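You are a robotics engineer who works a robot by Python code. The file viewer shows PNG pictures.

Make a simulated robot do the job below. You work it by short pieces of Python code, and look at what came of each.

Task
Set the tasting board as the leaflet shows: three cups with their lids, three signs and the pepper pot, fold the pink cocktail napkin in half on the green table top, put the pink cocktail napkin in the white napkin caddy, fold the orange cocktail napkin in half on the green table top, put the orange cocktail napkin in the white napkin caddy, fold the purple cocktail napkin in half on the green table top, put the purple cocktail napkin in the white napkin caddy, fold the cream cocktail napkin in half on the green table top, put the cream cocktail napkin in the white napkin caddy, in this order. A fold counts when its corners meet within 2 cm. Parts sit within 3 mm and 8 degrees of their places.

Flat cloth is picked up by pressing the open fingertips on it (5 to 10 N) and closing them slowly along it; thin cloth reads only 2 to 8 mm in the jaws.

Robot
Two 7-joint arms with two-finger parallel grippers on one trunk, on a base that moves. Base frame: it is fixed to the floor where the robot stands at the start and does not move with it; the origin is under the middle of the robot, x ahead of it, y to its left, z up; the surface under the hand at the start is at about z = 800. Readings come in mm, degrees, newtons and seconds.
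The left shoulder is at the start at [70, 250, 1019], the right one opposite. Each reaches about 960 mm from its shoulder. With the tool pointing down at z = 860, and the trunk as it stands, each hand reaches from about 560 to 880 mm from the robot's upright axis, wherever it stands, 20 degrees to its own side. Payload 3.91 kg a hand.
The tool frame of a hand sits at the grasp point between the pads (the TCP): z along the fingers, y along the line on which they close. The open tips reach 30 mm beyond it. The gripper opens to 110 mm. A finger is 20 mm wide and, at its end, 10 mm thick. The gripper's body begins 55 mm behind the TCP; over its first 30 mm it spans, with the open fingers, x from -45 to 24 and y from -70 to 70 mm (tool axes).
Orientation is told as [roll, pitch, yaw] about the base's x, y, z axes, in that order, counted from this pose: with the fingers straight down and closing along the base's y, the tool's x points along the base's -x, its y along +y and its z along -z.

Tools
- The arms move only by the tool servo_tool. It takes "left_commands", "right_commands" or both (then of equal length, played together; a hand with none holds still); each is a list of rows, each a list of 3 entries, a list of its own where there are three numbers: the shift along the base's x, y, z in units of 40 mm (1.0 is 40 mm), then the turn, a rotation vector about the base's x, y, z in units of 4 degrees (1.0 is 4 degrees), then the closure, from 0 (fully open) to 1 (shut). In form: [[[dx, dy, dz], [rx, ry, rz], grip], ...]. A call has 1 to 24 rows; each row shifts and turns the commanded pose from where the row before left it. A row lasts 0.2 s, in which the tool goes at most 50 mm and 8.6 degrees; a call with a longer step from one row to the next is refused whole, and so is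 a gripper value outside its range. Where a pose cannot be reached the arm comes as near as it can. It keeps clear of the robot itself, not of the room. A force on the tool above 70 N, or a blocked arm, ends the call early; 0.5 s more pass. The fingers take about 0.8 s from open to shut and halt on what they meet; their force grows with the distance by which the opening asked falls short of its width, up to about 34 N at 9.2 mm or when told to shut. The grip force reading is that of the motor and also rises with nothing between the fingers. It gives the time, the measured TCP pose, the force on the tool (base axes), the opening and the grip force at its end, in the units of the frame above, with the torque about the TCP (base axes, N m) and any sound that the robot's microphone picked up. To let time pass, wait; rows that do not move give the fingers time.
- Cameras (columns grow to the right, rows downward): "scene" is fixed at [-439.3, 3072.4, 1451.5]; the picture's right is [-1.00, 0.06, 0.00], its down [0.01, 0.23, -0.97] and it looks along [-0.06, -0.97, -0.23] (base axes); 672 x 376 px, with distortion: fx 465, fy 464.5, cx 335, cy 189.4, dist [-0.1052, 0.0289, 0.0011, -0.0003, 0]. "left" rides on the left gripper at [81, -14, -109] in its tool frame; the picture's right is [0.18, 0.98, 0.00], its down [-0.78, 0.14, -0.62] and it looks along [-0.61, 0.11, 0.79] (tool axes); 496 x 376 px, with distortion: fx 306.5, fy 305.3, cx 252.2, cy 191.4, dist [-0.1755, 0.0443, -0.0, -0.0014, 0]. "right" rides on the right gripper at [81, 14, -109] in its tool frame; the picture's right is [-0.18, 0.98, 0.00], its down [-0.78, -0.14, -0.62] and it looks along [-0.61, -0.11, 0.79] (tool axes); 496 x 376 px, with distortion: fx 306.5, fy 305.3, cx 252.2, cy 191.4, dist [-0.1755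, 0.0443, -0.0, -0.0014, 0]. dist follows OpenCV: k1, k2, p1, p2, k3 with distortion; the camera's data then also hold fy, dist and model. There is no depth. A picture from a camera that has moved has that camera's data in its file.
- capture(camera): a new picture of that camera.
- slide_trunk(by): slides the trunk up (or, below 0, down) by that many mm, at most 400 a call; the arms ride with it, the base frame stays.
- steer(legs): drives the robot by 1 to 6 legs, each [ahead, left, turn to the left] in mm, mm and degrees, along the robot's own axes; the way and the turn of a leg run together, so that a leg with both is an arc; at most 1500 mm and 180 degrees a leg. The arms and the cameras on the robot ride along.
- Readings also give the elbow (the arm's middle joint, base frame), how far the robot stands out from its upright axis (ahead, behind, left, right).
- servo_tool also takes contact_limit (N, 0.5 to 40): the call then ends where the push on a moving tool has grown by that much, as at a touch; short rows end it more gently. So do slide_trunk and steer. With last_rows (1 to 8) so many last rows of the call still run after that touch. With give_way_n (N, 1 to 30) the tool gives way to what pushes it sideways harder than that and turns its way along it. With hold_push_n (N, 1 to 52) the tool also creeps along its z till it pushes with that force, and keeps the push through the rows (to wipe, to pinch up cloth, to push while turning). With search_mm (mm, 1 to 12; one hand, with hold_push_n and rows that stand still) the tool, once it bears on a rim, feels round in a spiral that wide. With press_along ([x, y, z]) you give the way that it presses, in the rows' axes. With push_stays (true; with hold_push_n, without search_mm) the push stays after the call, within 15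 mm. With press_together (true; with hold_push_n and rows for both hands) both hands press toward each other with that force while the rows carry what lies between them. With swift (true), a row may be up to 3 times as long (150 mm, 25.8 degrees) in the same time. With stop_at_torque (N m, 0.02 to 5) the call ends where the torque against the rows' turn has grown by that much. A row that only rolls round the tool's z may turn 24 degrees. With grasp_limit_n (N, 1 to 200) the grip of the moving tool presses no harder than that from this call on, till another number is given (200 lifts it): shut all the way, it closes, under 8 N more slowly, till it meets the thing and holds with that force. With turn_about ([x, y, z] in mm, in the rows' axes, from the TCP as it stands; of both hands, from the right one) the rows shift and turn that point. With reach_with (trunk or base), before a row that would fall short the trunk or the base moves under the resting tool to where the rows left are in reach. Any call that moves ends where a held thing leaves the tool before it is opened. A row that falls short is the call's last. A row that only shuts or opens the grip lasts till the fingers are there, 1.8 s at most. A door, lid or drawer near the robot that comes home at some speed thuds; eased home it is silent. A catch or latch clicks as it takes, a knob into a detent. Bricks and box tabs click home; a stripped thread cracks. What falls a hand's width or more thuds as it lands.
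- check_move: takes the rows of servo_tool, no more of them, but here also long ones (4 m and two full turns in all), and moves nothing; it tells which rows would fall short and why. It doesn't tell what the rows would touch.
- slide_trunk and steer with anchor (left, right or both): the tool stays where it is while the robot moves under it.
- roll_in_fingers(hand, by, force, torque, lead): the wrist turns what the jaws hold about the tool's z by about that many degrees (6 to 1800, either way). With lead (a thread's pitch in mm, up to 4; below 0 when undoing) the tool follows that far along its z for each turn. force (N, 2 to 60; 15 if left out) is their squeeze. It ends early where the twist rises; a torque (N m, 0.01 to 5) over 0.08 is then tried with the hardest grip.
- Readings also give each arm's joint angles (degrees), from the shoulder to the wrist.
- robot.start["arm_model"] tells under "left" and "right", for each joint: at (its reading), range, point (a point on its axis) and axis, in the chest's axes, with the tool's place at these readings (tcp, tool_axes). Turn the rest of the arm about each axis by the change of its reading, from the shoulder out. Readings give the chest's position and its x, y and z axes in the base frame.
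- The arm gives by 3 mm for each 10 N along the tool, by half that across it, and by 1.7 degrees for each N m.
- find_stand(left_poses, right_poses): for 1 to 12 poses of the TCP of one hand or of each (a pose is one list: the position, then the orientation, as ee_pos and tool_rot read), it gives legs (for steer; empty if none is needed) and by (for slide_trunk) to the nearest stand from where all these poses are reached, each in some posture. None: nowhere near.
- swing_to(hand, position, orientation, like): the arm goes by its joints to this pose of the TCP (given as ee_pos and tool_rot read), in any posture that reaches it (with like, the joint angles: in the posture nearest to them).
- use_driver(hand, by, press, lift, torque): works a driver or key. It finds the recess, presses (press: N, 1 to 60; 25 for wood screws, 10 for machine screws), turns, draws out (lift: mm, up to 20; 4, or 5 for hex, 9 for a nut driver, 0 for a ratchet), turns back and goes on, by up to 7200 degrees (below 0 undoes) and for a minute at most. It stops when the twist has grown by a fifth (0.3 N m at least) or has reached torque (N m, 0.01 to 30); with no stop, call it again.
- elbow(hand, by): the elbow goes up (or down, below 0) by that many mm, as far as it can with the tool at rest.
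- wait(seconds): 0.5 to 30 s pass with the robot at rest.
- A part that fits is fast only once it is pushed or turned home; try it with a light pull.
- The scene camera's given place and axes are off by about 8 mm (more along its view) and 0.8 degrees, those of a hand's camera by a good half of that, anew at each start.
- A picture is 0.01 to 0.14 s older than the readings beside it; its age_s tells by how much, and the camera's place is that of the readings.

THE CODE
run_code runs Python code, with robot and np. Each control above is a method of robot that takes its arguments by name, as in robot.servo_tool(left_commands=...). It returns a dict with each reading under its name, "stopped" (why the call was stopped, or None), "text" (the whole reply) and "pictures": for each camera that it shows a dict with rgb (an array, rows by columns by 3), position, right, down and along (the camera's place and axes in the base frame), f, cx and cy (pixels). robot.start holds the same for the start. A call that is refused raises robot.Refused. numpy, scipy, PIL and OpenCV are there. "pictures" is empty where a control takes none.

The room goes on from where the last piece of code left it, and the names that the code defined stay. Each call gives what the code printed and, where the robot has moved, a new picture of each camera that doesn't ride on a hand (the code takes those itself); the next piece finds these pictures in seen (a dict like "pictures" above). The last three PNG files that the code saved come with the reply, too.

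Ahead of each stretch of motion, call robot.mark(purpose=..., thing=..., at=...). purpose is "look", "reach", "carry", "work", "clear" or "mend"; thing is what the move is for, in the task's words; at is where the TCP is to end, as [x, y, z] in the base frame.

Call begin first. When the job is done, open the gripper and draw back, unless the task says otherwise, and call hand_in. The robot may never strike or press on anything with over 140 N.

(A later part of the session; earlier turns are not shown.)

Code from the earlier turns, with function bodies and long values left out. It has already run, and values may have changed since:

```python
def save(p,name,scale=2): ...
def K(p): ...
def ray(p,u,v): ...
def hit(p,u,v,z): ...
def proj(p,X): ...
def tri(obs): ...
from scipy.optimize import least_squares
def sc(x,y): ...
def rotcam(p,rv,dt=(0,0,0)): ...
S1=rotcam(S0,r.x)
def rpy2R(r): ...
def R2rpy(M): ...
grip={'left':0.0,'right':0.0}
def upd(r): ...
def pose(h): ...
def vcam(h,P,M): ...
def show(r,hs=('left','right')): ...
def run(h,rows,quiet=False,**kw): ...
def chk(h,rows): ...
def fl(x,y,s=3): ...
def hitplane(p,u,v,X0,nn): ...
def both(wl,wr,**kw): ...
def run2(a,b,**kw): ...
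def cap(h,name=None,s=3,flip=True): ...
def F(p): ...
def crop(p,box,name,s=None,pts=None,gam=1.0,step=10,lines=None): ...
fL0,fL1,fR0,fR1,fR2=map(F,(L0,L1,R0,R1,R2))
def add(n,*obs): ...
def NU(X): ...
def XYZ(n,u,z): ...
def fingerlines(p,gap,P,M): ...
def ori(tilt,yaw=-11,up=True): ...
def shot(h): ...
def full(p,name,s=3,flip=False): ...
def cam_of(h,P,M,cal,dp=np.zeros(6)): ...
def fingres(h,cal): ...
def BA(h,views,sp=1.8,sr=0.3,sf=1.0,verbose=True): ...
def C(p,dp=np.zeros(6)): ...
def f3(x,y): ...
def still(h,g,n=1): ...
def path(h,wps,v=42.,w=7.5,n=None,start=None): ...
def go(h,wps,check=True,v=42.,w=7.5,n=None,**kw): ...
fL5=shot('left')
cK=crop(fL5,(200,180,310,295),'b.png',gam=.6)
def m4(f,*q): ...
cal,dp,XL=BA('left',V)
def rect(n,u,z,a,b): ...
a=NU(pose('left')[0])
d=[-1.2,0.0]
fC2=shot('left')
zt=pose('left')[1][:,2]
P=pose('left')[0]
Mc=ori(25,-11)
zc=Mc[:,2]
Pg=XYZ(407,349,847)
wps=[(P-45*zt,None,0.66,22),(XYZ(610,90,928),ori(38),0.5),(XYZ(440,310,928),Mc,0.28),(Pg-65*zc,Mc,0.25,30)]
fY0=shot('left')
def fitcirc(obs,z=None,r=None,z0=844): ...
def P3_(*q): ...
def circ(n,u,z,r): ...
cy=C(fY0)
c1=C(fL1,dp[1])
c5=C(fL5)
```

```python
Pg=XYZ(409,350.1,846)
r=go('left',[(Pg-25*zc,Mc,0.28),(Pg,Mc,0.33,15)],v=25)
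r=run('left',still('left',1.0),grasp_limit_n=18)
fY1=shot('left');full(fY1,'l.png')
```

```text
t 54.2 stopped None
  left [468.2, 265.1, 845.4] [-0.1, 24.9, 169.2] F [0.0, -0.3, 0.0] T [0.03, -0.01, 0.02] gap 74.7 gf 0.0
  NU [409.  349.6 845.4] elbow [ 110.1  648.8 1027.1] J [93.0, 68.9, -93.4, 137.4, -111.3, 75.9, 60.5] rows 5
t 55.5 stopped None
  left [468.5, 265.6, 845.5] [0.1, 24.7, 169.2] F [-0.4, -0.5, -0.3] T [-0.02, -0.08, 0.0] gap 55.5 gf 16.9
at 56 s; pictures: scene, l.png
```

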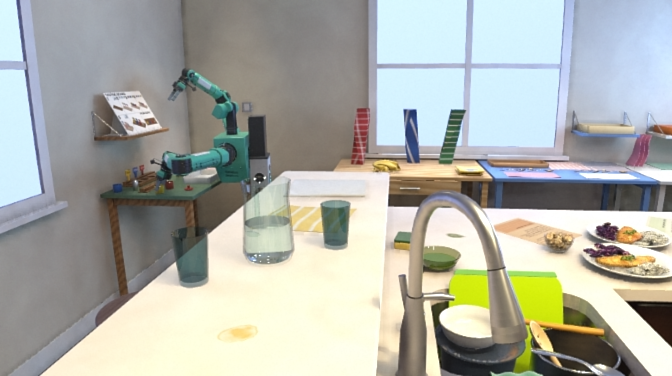

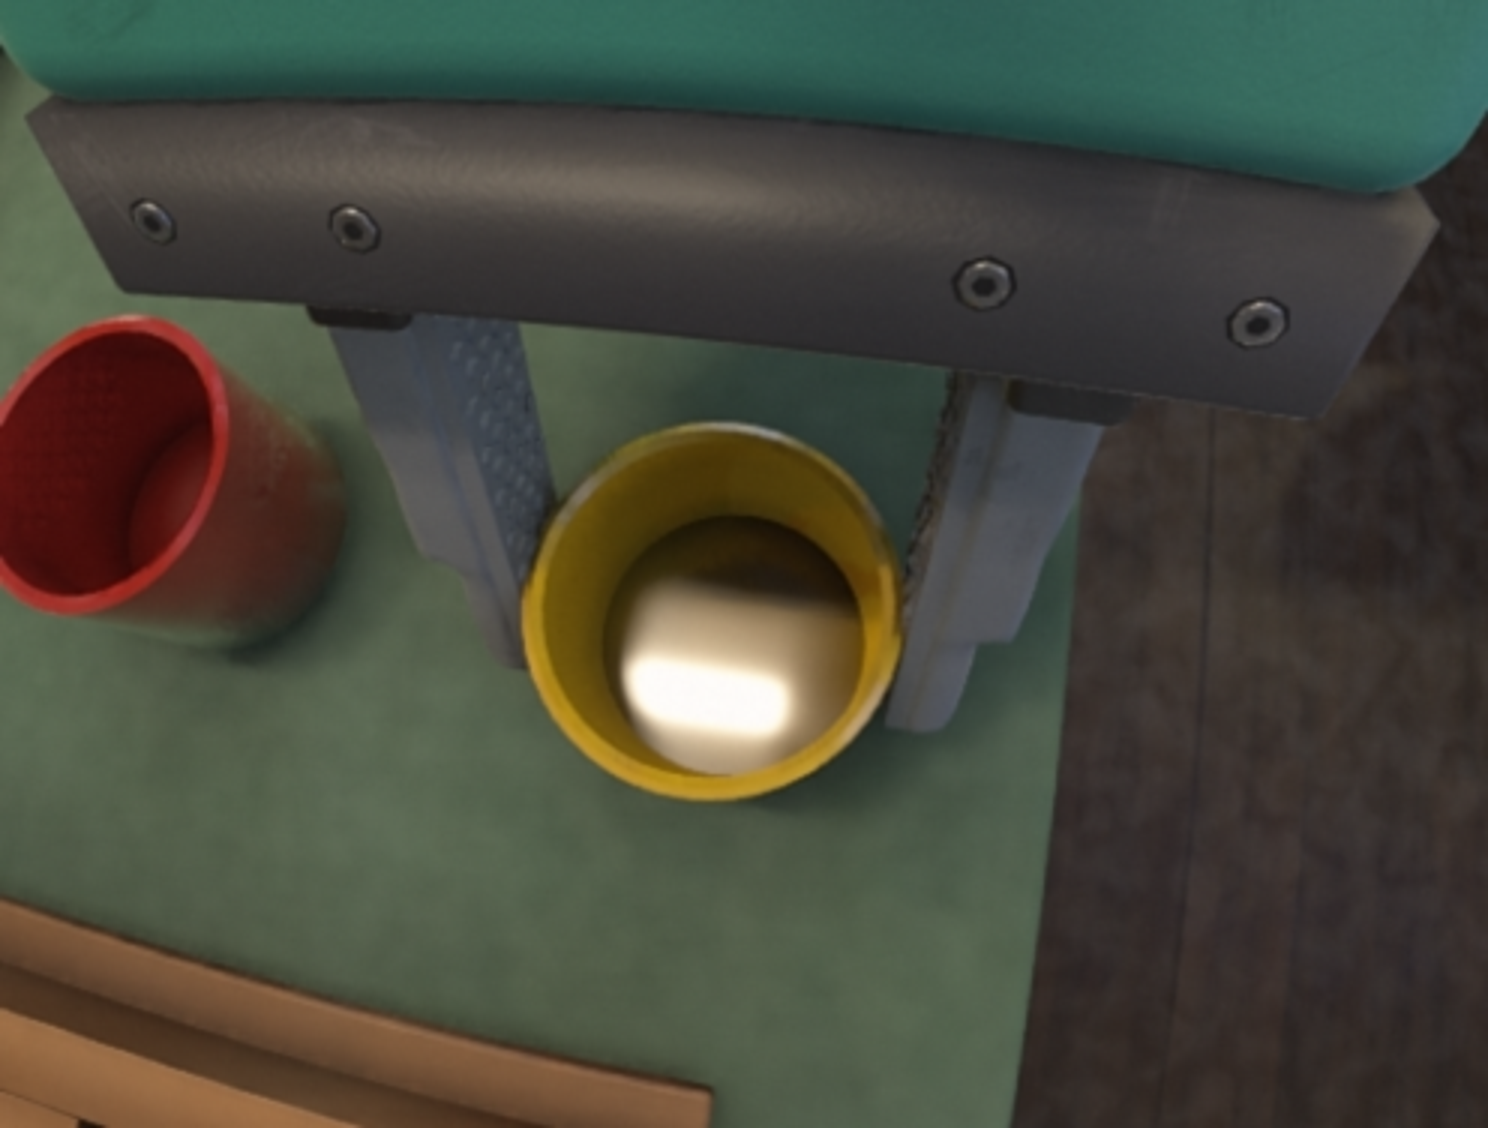

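```python
c=C(fY1)
x,e=fitcirc([(c,P3_((522,612),(715,421),(904,610),(710,801),(578,480),(848,474),(578,747),(846,742)))],r=28.05);print(x,e,x[:3]-NU(fY1['P']))
cupT=fY1['M'].T@(XYZ(*x[:3])-fY1['P'])
off=NU(Mc@cupT);print(off)
H=[(671.6,170.1),(671.9,79.9),(672.2,-10.4)]
Ph=XYZ(H[0][0]-off[0],H[0][1]-off[1],873)
robot.mark(purpose='carry',thing='yellow cup',at=(Ph-[0,0,18]).tolist())
P=pose('left')[0]
r=go('left',[(P+[0,0,25],None,1.0,22),(XYZ(425,335,905),),(XYZ(480,280,912),),(XYZ(585,200,900),),(Ph+XYZ(-10,3,8),Mc,None,35),(Ph,Mc,None,15)],v=42)
fY2=shot('left');c=C(fY2)
_=crop(fY2,(0,60,496,376),'l.png',s=3,gam=.7,lines=[proj(c,circ(*H[1],818,29)),proj(c,circ(*H[0],818,29))])
```

```text
[418.  349.8 841.7  28.1] 0.2397318315947068 [ 8.8 -0.3 -3.8]
[ 8.8 -0.3 -3.7]
t 59.1 stopped None
  left [682.8, 40.5, 873.8] [-0.2, 25.2, 169.2] F [-0.8, -0.5, -0.5] T [0.06, -0.08, 0.04] gap 55.5 gf 16.1
  NU [662.5 170.  873.8] elbow [ 361.1  469.5 1047. ] J [94.4, 23.6, -91.7, 91.9, -107.9, 76.8, 60.0] rows 12
l.png origin 0 60 scale 3
at 59 s; pictures: scene, l.png
```

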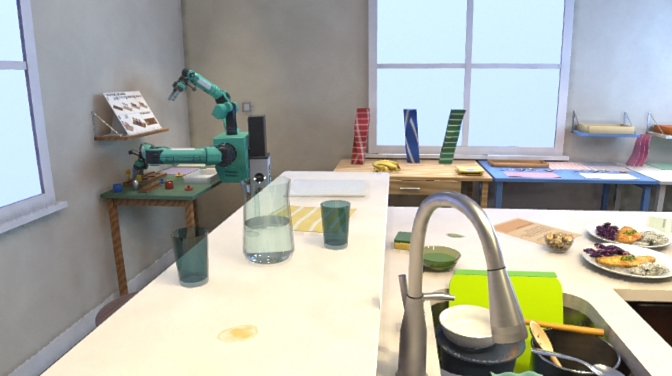

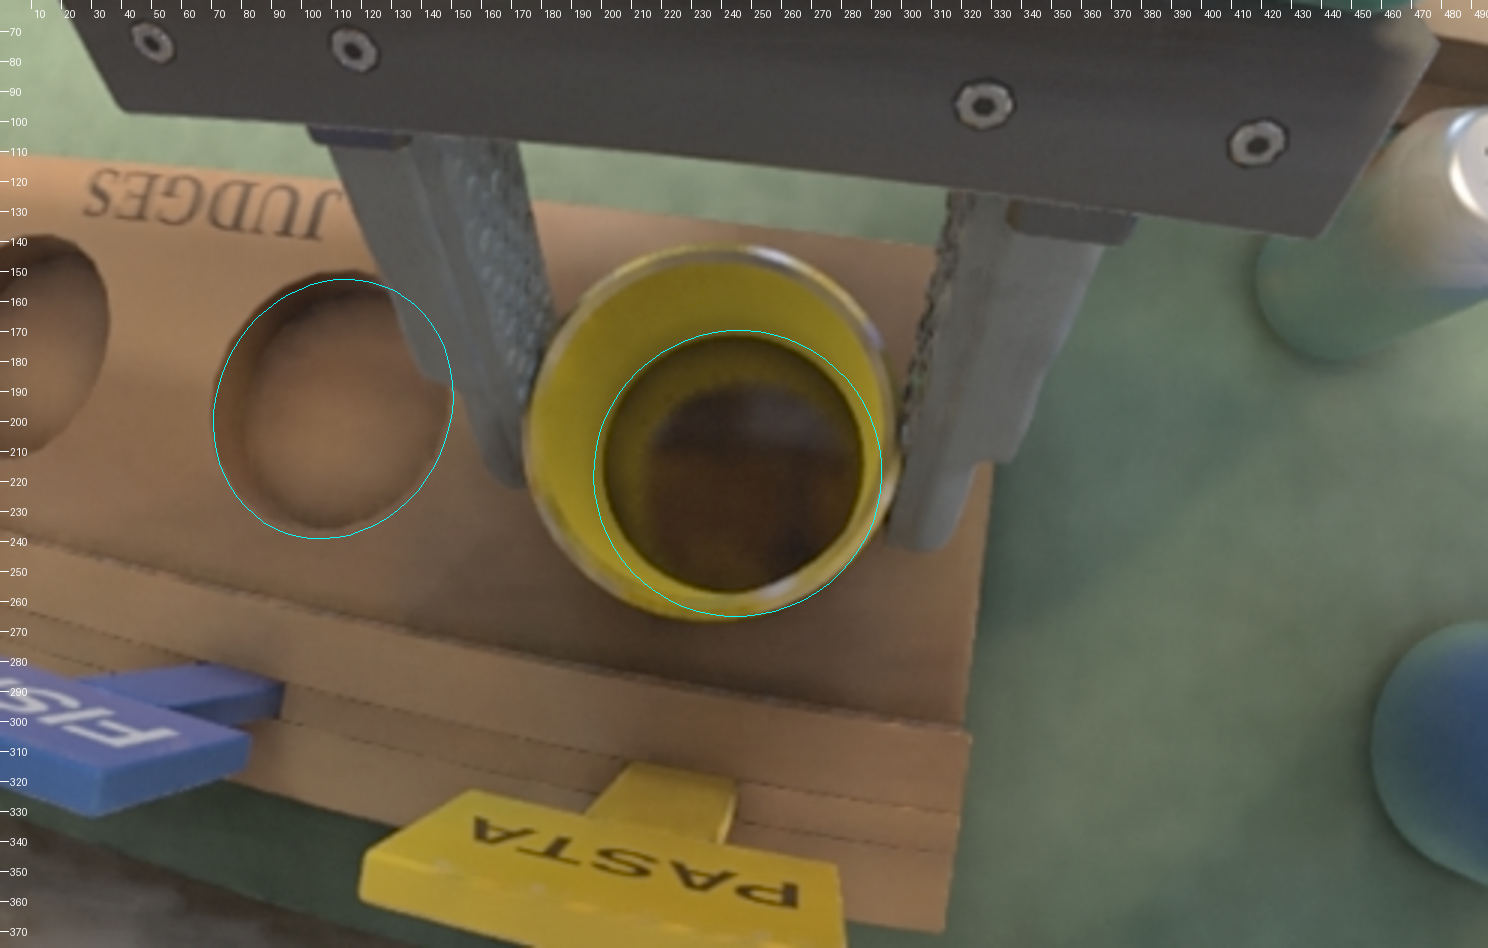

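```python
def g3(x,y,y0=60): return ((x+.5)/3-.5,y0+(y+.5)/3-.5)
c=C(fY2)
print('h2',fitcirc([(c,[g3(*q) for q in[(210,410),(338,270),(320,531),(255,308),(240,493),(410,485),(380,277)]])],z=818))
print('h2',fitcirc([(c,[g3(*q) for q in[(210,410),(338,270),(320,531),(255,308),(240,493),(410,485),(380,277)]])],r=29,z0=818))
print('corner',NU(hit(c,*g3(945,932),829)),NU(hit(c,*g3(969,735),829)),NU(hit(c,*g3(992,480),818)),NU(hit(c,*g3(975,660),818)),'front',NU(hit(c,*g3(600,211),818)),NU(hit(c,*g3(920,246),818)),NU(hit(c,*g3(30,157),818)))
print('ref',NU(hit(c5,*cK(853,988),829)),NU(hit(c5,*f3(955,380),818)),NU(hit(c5,*f3(915,660),818)),NU(hit(c5,*f3(60,264),818)))
print('cup',fitcirc([(c,[g3(*q) for q in[(522,432),(715,242),(904,430),(710,621),(578,300),(578,567)]])],r=28.05,z0=870), NU(fY2['P']+fY2['M']@cupT))
```

```text
h2 (array([670. ,  78.8, 818. ,  29.1]), np.float64(0.37993500958889825))
h2 (array([670.1,  79.2, 818.7,  29. ]), np.float64(0.37679912383521597))
corner [749.9 221.2 829. ] [714.4 220.2 829. ] [666.2 220.8 818. ] [701.5 221.6 818. ] front [620.3 131.8 818. ] [619.2 201.  818. ] [620.7 -28.5 818. ]
ref [751.4 221.6 829. ] [629.9 220.2 818. ] [699.6 221.3 818. ] [622.3 -40.7 818. ]
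cup (array([671.5, 169.8, 870. ,  28.1]), np.float64(0.0972734380622029)) [671.3 169.8 870.1]
at 59 s; pictures: none, as the robot has not moved
```

```python
a=NU(pose('left')[0]);d=[-1.5,0.1]
r=go('left',[(XYZ(a[0]+d[0],a[1]+d[1],869),None,None,3),(XYZ(a[0]+d[0],a[1]+d[1],849),None,None,5)],contact_limit=4)
fY3=shot('left');_=crop(fY3,(0,60,496,376),'l.png',s=3,gam=.7)
```

```text
t 61.1 stopped stopped in row 7 (left hand): the force on the tool changed by as much as was asked; the commanded pose now lies on the row's line, as far along as the tool got
  left [681.5, 41.1, 857.0] [-0.1, 25.2, 169.2] F [-0.1, -0.6, 0.0] T [0.02, -0.01, 0.02] gap 55.5 gf 16.0
  NU [661.1 170.4 857. ] elbow [ 360.8  470.7 1042. ] J [93.6, 23.7, -93.1, 92.2, -108.8, 75.2, 60.9] rows 8
l.png origin 0 60 scale 3
at 61 s; pictures: scene, l.png
```

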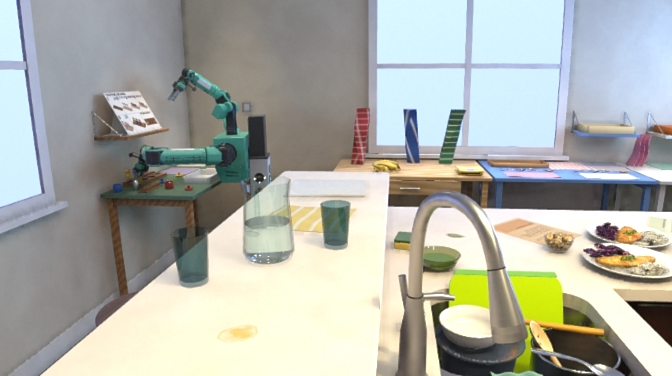

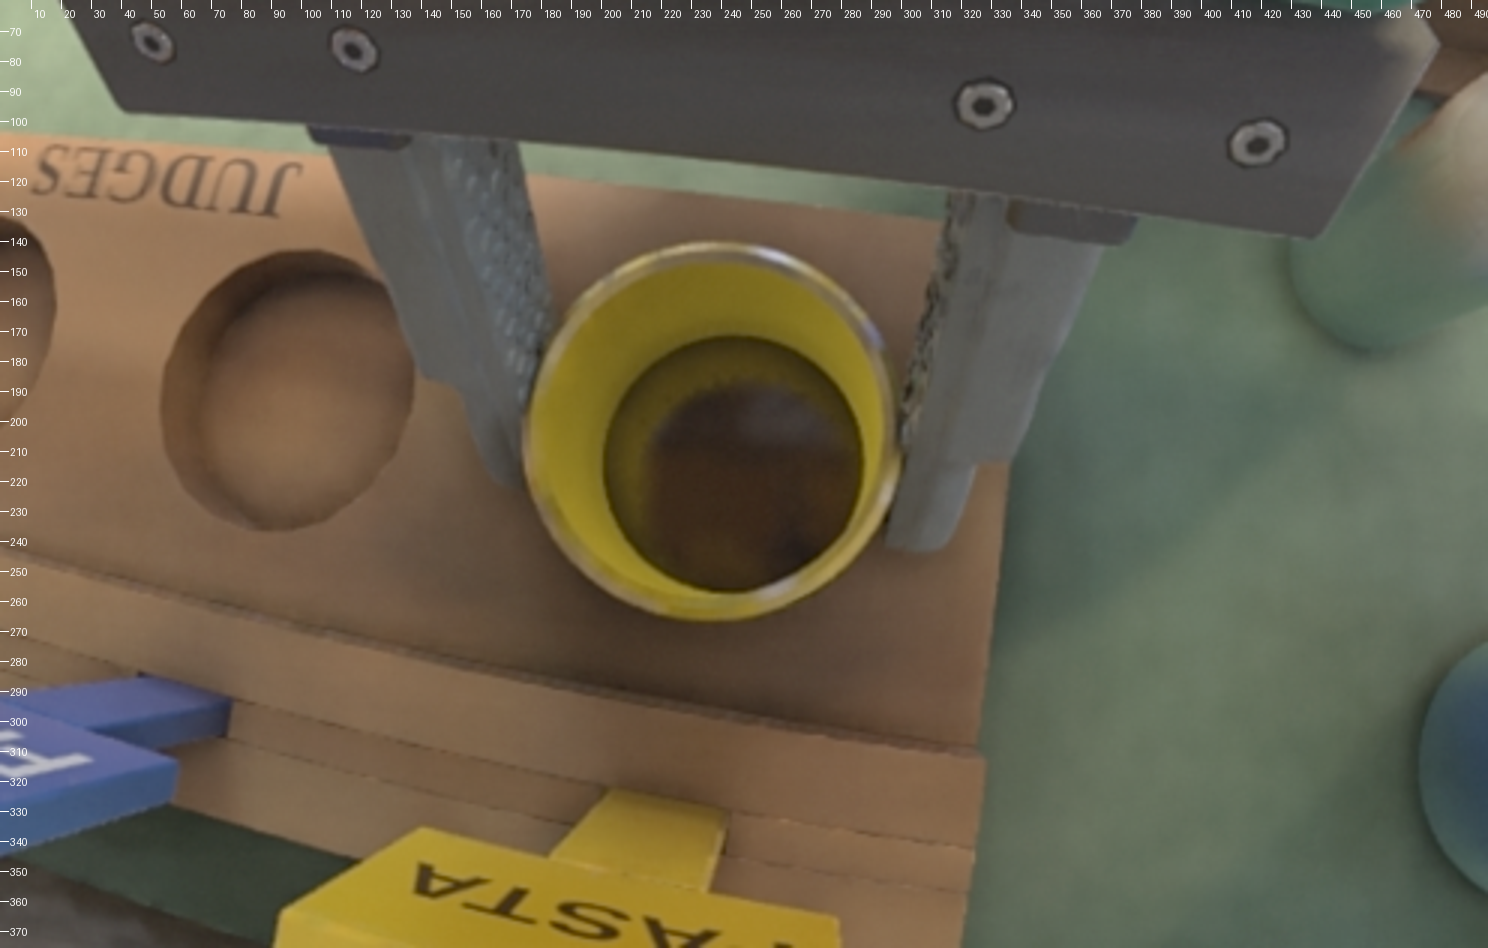

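```python
acc=np.mean([robot.capture(camera='scene')['pictures']['scene']['rgb'].astype(float) for i in range(6)],0)
Sx=dict(S1);Sx['rgb']=acc.astype(np.uint8)
P,M=pose('left');W=P-190*M[:,2]
pts=proj(S1,[P,W,W+[0,0,45],XYZ(579,170,1127),XYZ(579,377,1127),XYZ(579,377,1147),XYZ(812,377,1127)])
_=crop(Sx,(85,115,205,205),'a.png',pts=pts)
```

```text
a.png origin 85 115 scale 11
at 61 s; pictures: a.png
```

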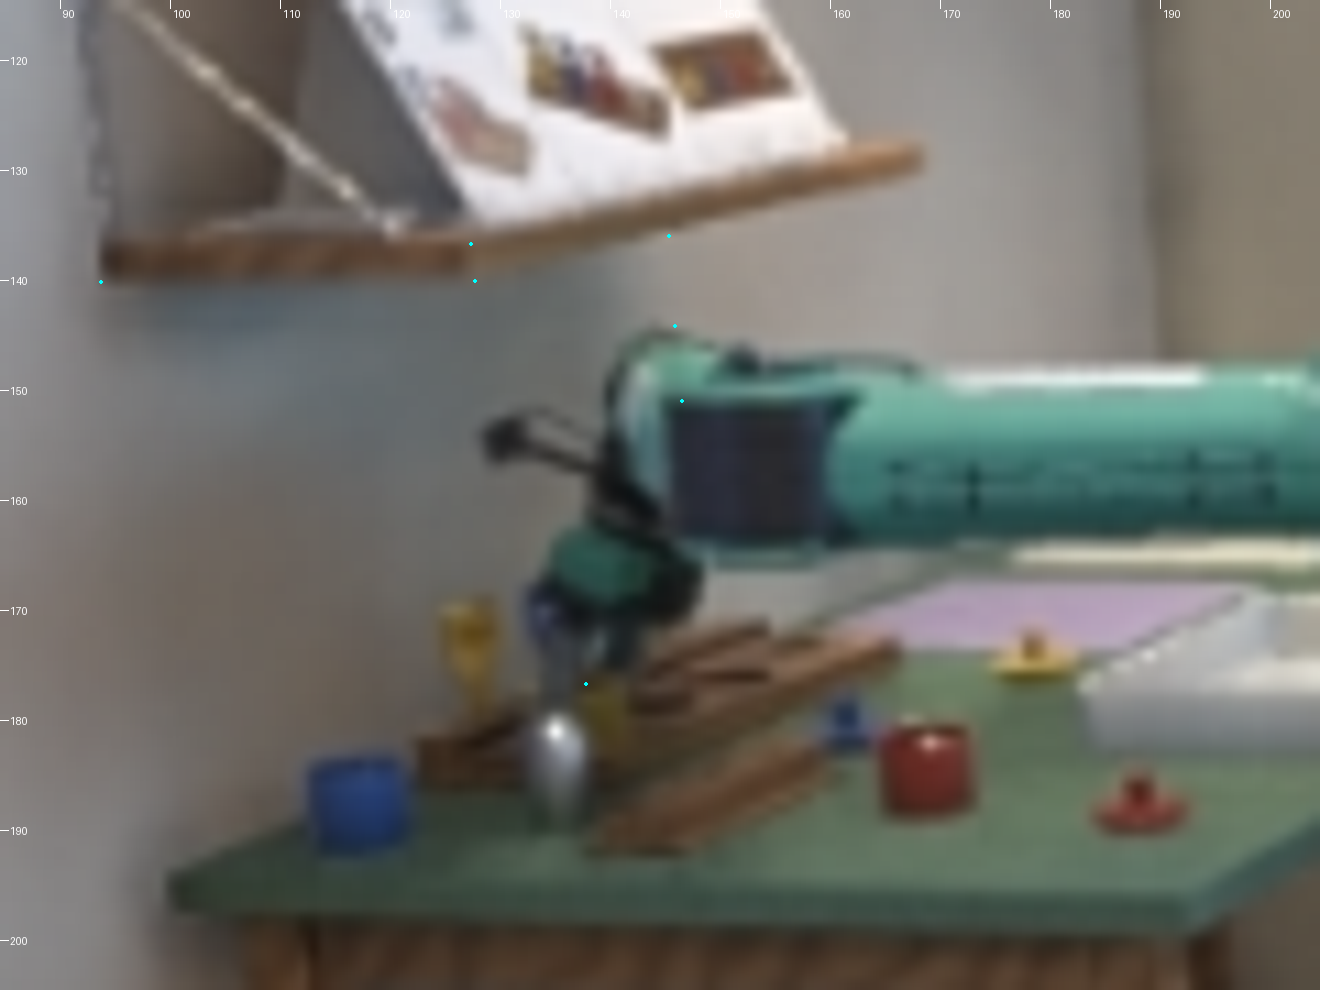

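```python
robot.mark(purpose='clear',thing='yellow cup',at=XYZ(644,170,893).tolist())
r=run('left',still('left',0.33),quiet=True)
M30=ori(30,-11);z30=M30[:,2]
Pg=XYZ(695,344.3,845)
robot.mark(purpose='reach',thing='blue cup',at=Pg.tolist())
P=pose('left')[0]
r=go('left',[(P-40*zc,None,0.33,22),(XYZ(650,200,898),ori(28)),(XYZ(665,320,897),M30,0.28),(Pg-48*z30,M30,0.28,25)],v=42)
fB0=shot('left');c=C(fB0)
_=crop(fB0,(0,60,496,376),'l.png',s=3,gam=.7,lines=[proj(c,circ(707,344.3,842,28))])
```

```text
t 63.7 stopped None
  left [724.6, 211.1, 885.7] [0.0, 30.2, 168.8] F [-0.3, 0.2, -0.2] T [-0.03, -0.06, 0.0] gap 79.5 gf 0.0
  NU [671.  345.5 885.7] elbow [ 275.8  567.  1043. ] J [94.8, 42.2, -91.7, 93.1, -106.7, 68.3, 43.4] rows 8
l.png origin 0 60 scale 3
at 64 s; pictures: scene, l.png
```

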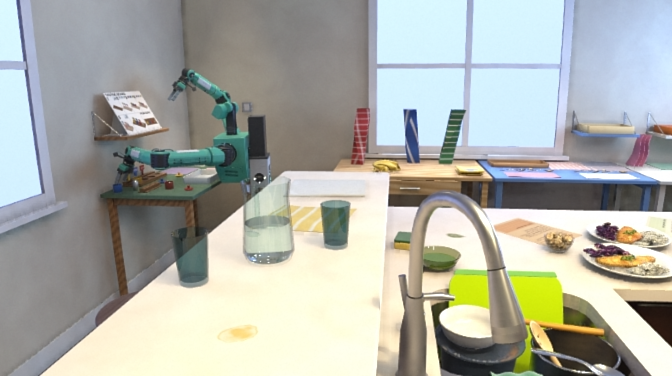

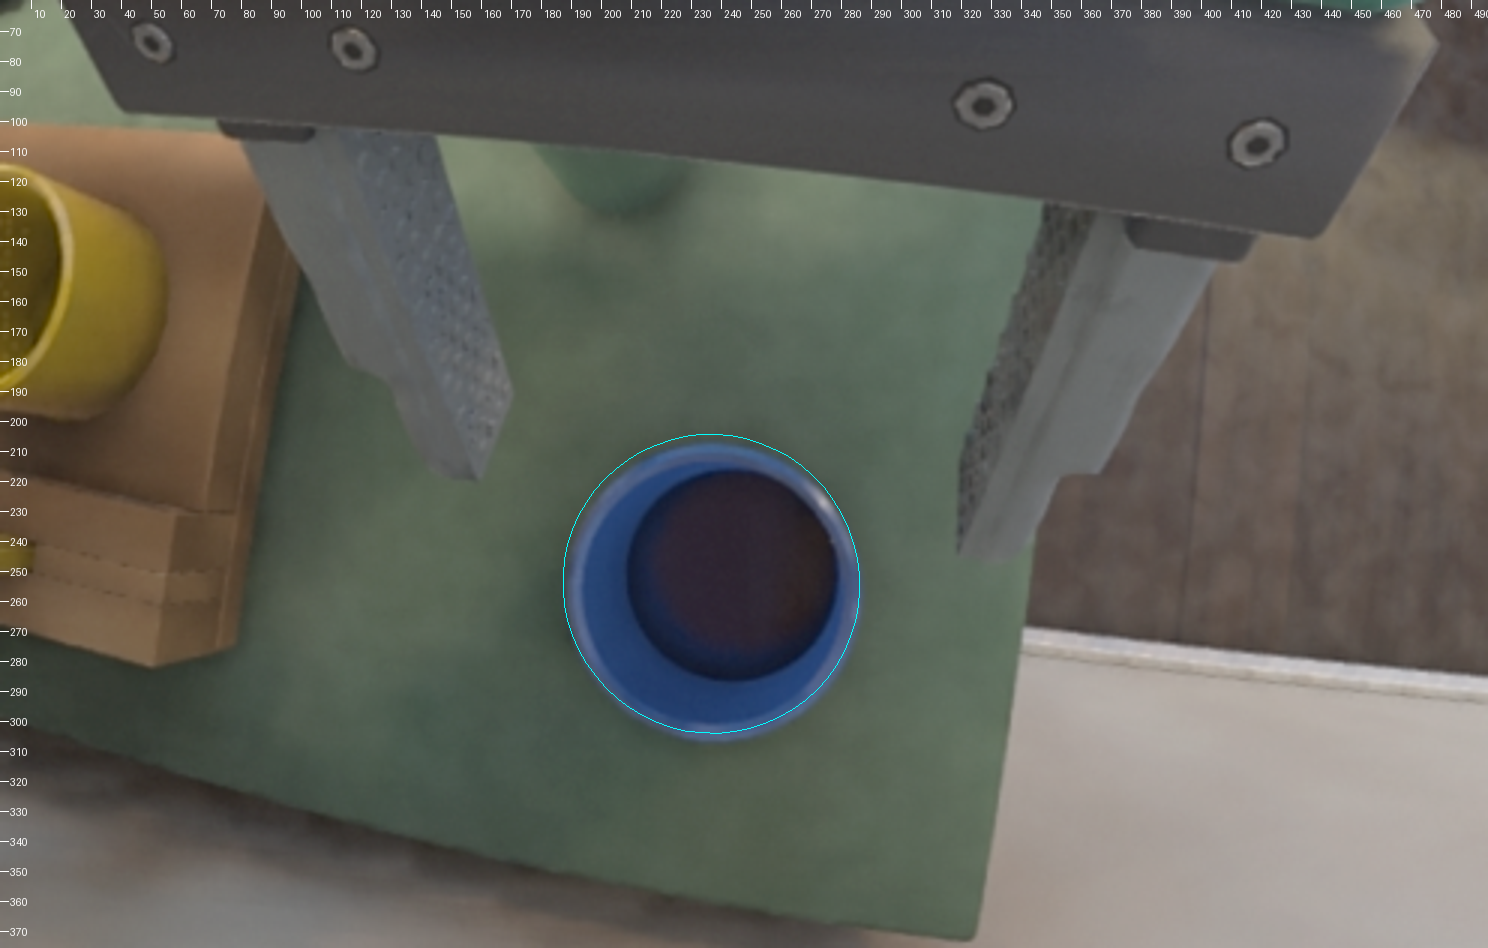

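```python
x,e=fitcirc([(c,[g3(*q) for q in[(568,592),(715,441),(864,594),(717,742)]])],r=28.05);print(x,e)
Pg=XYZ(x[0]-11.5,x[1],845)
r=go('left',[(Pg-20*z30,M30,0.3),(Pg,M30,0.33,15)],v=22)
r=run('left',still('left',1.0))
fB1=shot('left');_=crop(fB1,(0,60,496,376),'l.png',s=3,gam=.7)
```

```text
[708.4 345.4 841.8  28.1] 0.16350356416209166
t 65.0 stopped None
  left [750.2, 205.8, 845.2] [0.1, 29.9, 168.9] F [-0.4, -0.2, 0.1] T [0.02, -0.04, 0.04] gap 75.5 gf 0.1
  NU [697.1 345.2 845.2] elbow [ 293.   553.1 1023.9] J [91.1, 39.1, -92.5, 87.5, -108.6, 64.8, 41.8] rows 5
t 66.4 stopped None
  left [750.1, 205.8, 846.2] [0.1, 29.7, 168.8] F [-0.2, -0.7, 0.2] T [0.05, -0.09, 0.04] gap 55.5 gf 16.0
l.png origin 0 60 scale 3
at 66 s; pictures: scene, l.png
```

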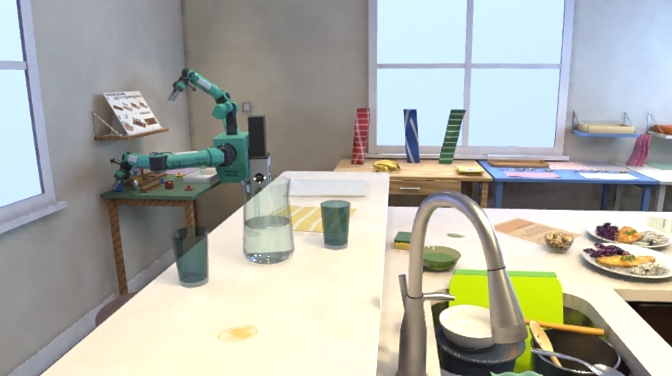

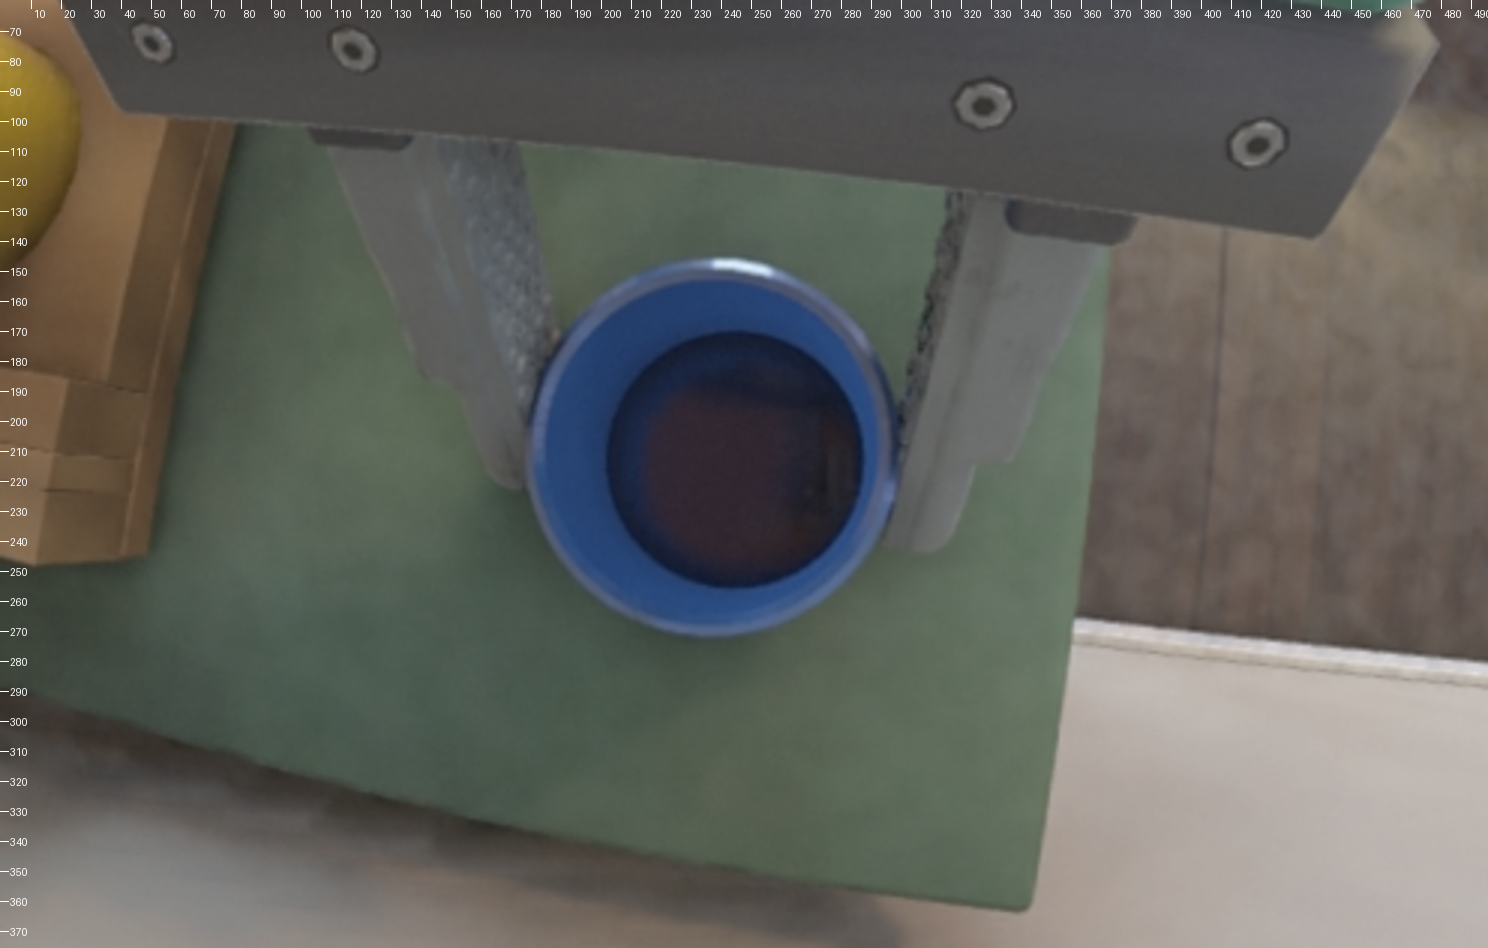

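```python
c=C(fB1)
x,e=fitcirc([(c,[g3(*q) for q in[(526,452),(718,257),(900,455),(715,637)]])],r=28.05);print(x,e)
cupT=fB1['M'].T@(XYZ(*x[:3])-fB1['P']);off=NU(M30@cupT);print(off)
H=[(670.0,170.1),(670.2,79.6),(670.5,-10.8)]
Ph=XYZ(H[1][0]-off[0],H[1][1]-off[1],874)
robot.mark(purpose='carry',thing='blue cup',at=(Ph-[0,0,17]).tolist())
P=pose('left')[0]
r=go('left',[(P+[0,0,28],None,1.0,22),(XYZ(682,320,895),),(XYZ(658,275,901),),(XYZ(622,205,912),),(XYZ(622,135,912),),(XYZ(645,88,895),),(Ph+XYZ(-3,1,7),M30,None,25),(Ph,M30,None,12)],v=38)
fB2=shot('left');c=C(fB2)
_=crop(fB2,(0,60,496,376),'l.png',s=3,gam=.7,lines=[proj(c,circ(*H[2],818.5,29))])
```

```text
[708.9 344.9 841.   28.1] 0.2257706784217426
[11.9 -0.2 -5.1]
t 69.1 stopped None
  left [660.8, -48.4, 872.9] [-0.2, 30.1, 168.8] F [-0.3, -0.3, -0.8] T [0.03, -0.04, 0.03] gap 55.5 gf 16.0
  NU [657.9  78.6 872.9] elbow [ 391.3  408.2 1051.1] J [94.7, 13.9, -93.0, 91.2, -113.9, 76.6, 69.9] rows 12
l.png origin 0 60 scale 3
at 69 s; pictures: scene, l.png
```

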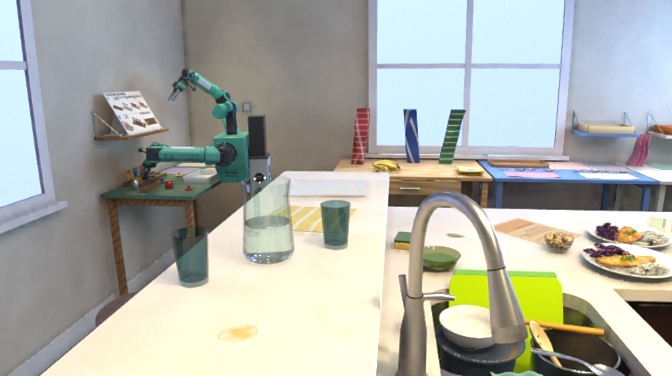

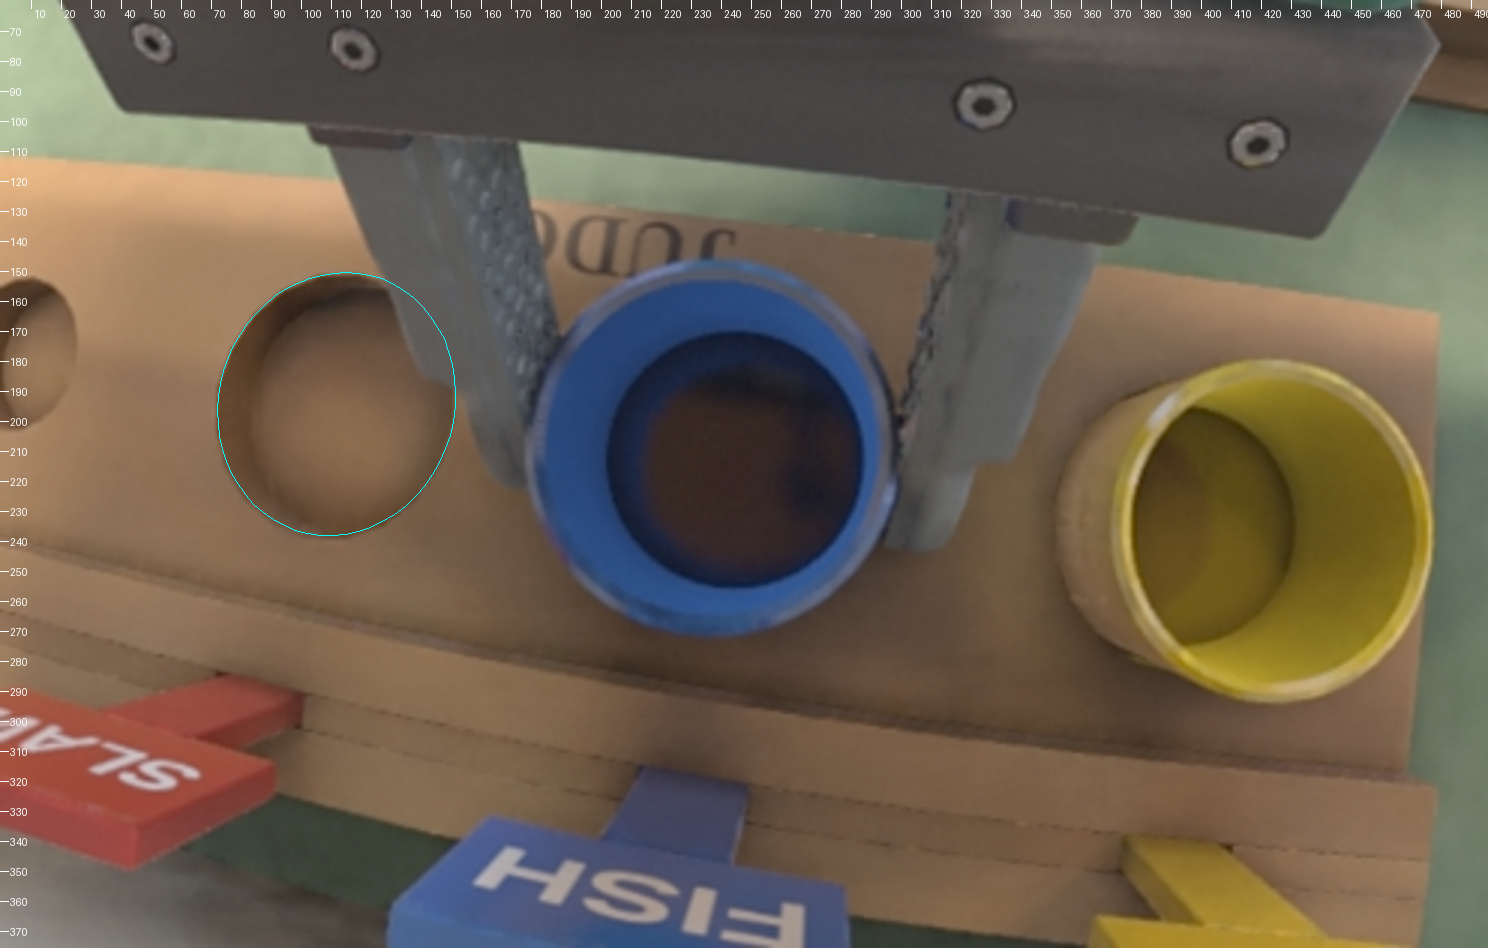

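```python
P,M=pose('left');a=NU(P);cu=NU(P+M@cupT);d=np.array([670.6,79.4])-cu[:2];print(cu,d)
r=go('left',[(XYZ(a[0]+d[0],a[1]+d[1],869),None,None,3),(XYZ(a[0]+d[0],a[1]+d[1],850),None,None,5)],contact_limit=4)
fB3=shot('left');_=crop(fB3,(0,60,496,376),'l.png',s=2,gam=.7)
```

```text
[669.8  78.4 867.8] [0.8 1. ]
t 70.9 stopped stopped in row 6 (left hand): the force on the tool changed by as much as was asked; the commanded pose now lies on the row's line, as far along as the tool got
  left [662.6, -47.2, 858.3] [-0.1, 30.1, 168.9] F [-0.7, -0.3, -0.1] T [-0.02, -0.05, 0.02] gap 55.5 gf 15.3
  NU [659.4  80.1 858.3] elbow [ 391.3  409.2 1042. ] J [93.4, 14.0, -93.6, 91.1, -115.1, 75.6, 70.2] rows 7
l.png origin 0 60 scale 2
at 71 s; pictures: scene, l.png
```

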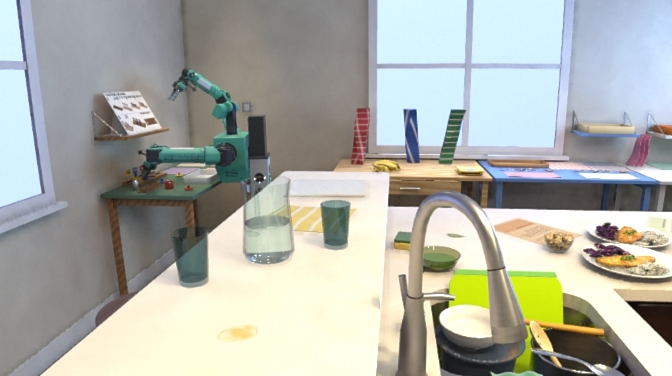

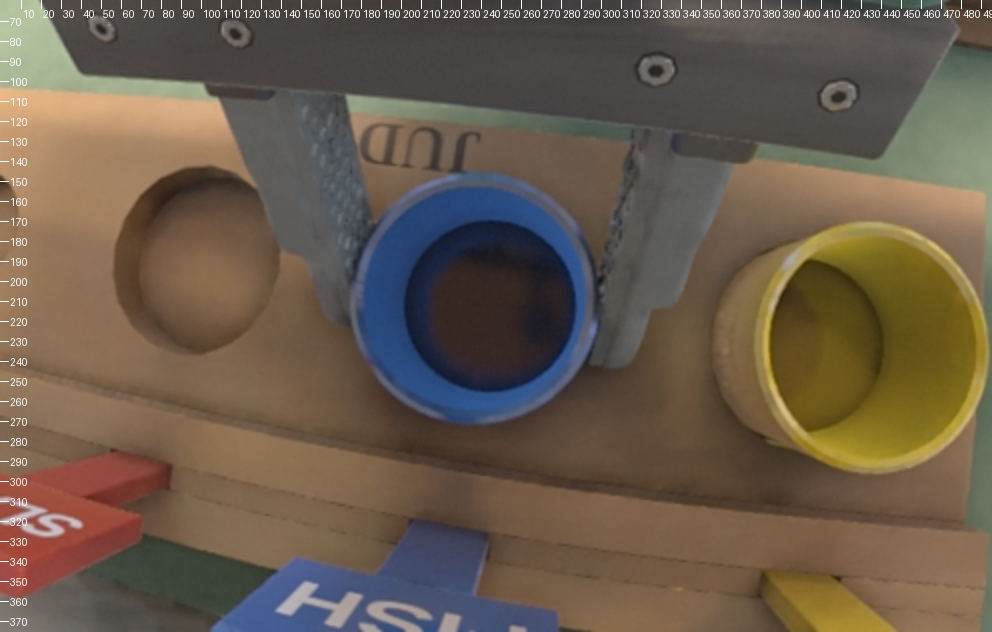

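```python
M22=ori(22,-11);z22=M22[:,2]
Pg=XYZ(409.2-8,238.3,846.5)
P=pose('left')[0]
wps=[(P-42*z30,None,0.35,22),(XYZ(590,110,908),),(XYZ(410,228,908),M22,0.28),(Pg-50*z22,M22,0.28,25)]
chk('left',path('left',wps))
robot.mark(purpose='clear',thing='blue cup',at=(P-42*z30).tolist())
r=run('left',still('left',0.35),quiet=True)
robot.mark(purpose='reach',thing='red cup',at=Pg.tolist())
r=go('left',wps,v=44)
fR_0=shot('left');c=C(fR_0)
_=crop(fR_0,(0,60,496,376),'l.png',s=3,gam=.7,lines=[proj(c,circ(409.2,238.3,841.7,28))])
```

```text
every row is in reach
t 74.6 stopped None
  left [420.9, 161.8, 892.5] [0.1, 22.4, 169.1] F [-0.4, -0.1, -0.5] T [0.0, -0.07, 0.02] gap 79.5 gf 0.1
  NU [382.3 239.1 892.5] elbow [ 226.5  600.4 1061.9] J [98.6, 50.5, -88.6, 141.9, -102.5, 87.0, 81.1] rows 11
l.png origin 0 60 scale 3
at 75 s; pictures: scene, l.png
```

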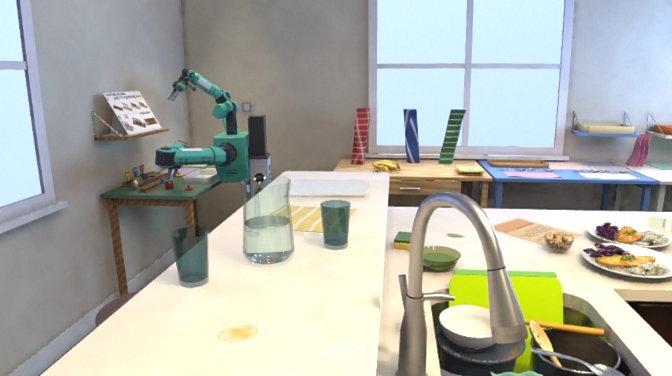

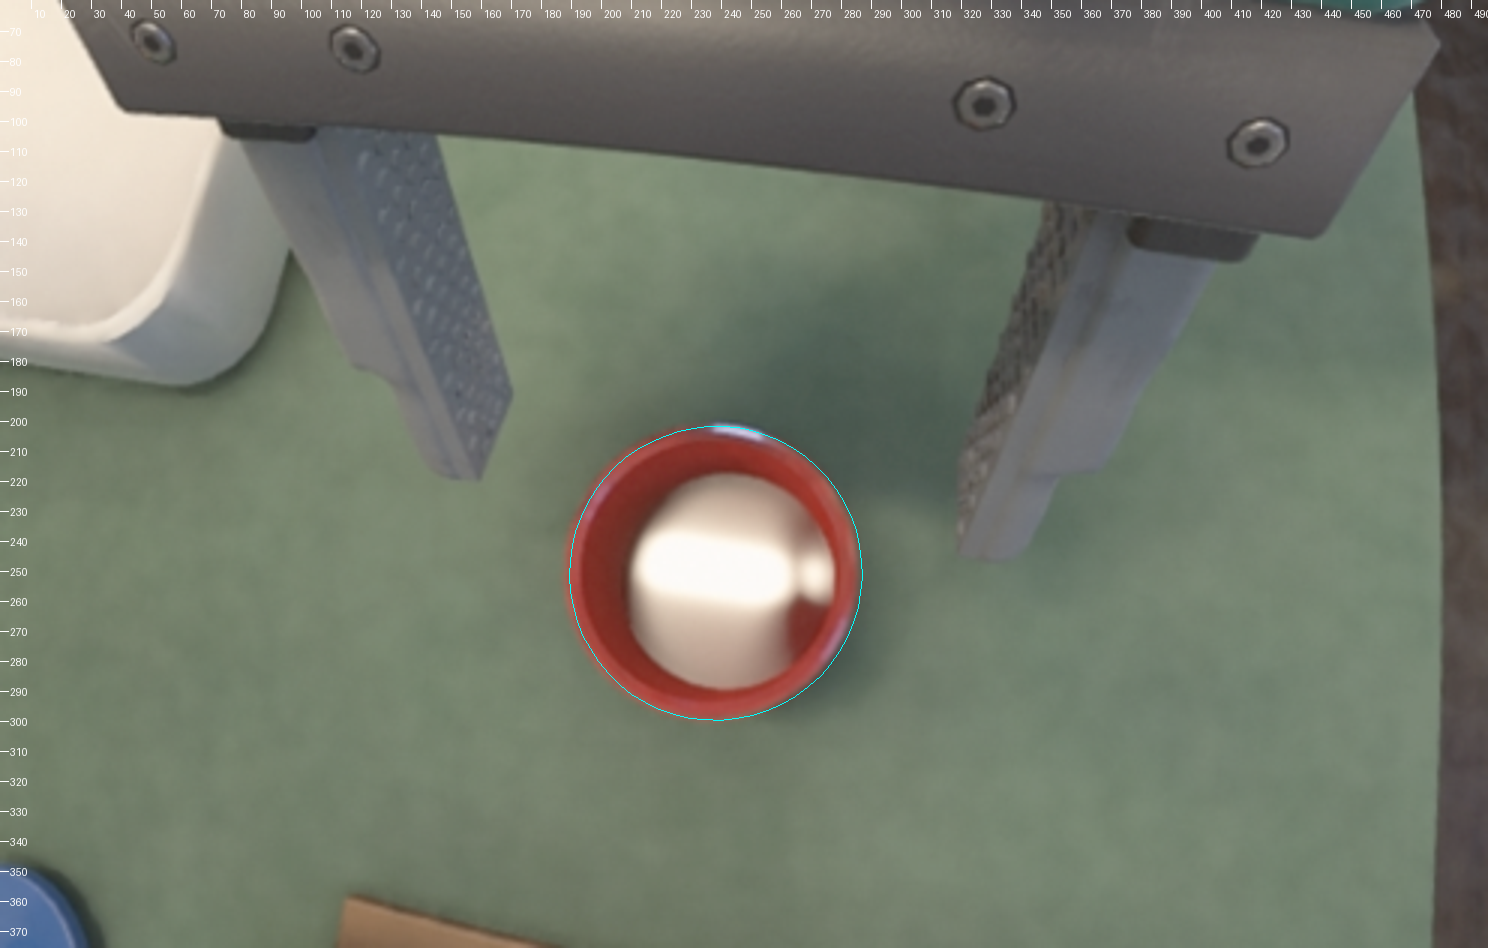

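```python
Pg=XYZ(409.0-8,237.6,846.3)
r=go('left',[(Pg-20*z22,M22,0.3),(Pg,M22,0.33,15)],v=22)
r=run('left',still('left',1.0));assert 53<r['left_finger_gap']<58
fR_1=shot('left');_=crop(fR_1,(0,60,496,376),'a.png',s=3,gam=.7)
Ph=XYZ(670.9-8,-10.8,873.5)
robot.mark(purpose='carry',thing='red cup',at=(Ph-[0,0,16]).tolist())
P=pose('left')[0]
r=go('left',[(P+[0,0,25],None,1.0,22),(XYZ(425,215,897),),(XYZ(540,85,897),),(XYZ(615,8,888),),(Ph+XYZ(-8,1,6),M22,None,30),(Ph,M22,None,12)],v=42)
fR_2=shot('left');c=C(fR_2)
_=crop(fR_2,(0,60,496,376),'l.png',s=3,gam=.7,lines=[proj(c,circ(670.6,79.6,853.2,28.05))])
```

```text
t 75.9 stopped None
  left [439.2, 156.6, 846.6] [-0.3, 21.5, 169.0] F [-0.3, 0.0, 0.0] T [0.0, -0.04, 0.01] gap 73.3 gf 0.0
  NU [401.2 237.5 846.6] elbow [ 237.8  594.1 1033.9] J [93.0, 49.0, -92.4, 139.0, -110.2, 84.9, 80.3] rows 5
t 77.3 stopped None
  left [439.4, 156.7, 846.6] [-0.4, 21.8, 169.0] F [-0.5, 0.1, -0.4] T [0.0, -0.07, 0.01] gap 55.1 gf 16.5
a.png origin 0 60 scale 3
t 81.0 stopped None
  left [647.5, -136.1, 874.1] [-0.1, 21.9, 169.1] F [-0.1, -0.2, -1.0] T [0.02, -0.03, 0.03] gap 55.1 gf 16.8
  NU [661.6 -10.1 874.1] elbow [ 416.   318.2 1054.1] J [94.9, 0.5, -91.6, 77.1, -105.2, 80.7, 67.4] rows 13
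l.png origin 0 60 scale 3
at 81 s; pictures: scene, a.png, l.png
```

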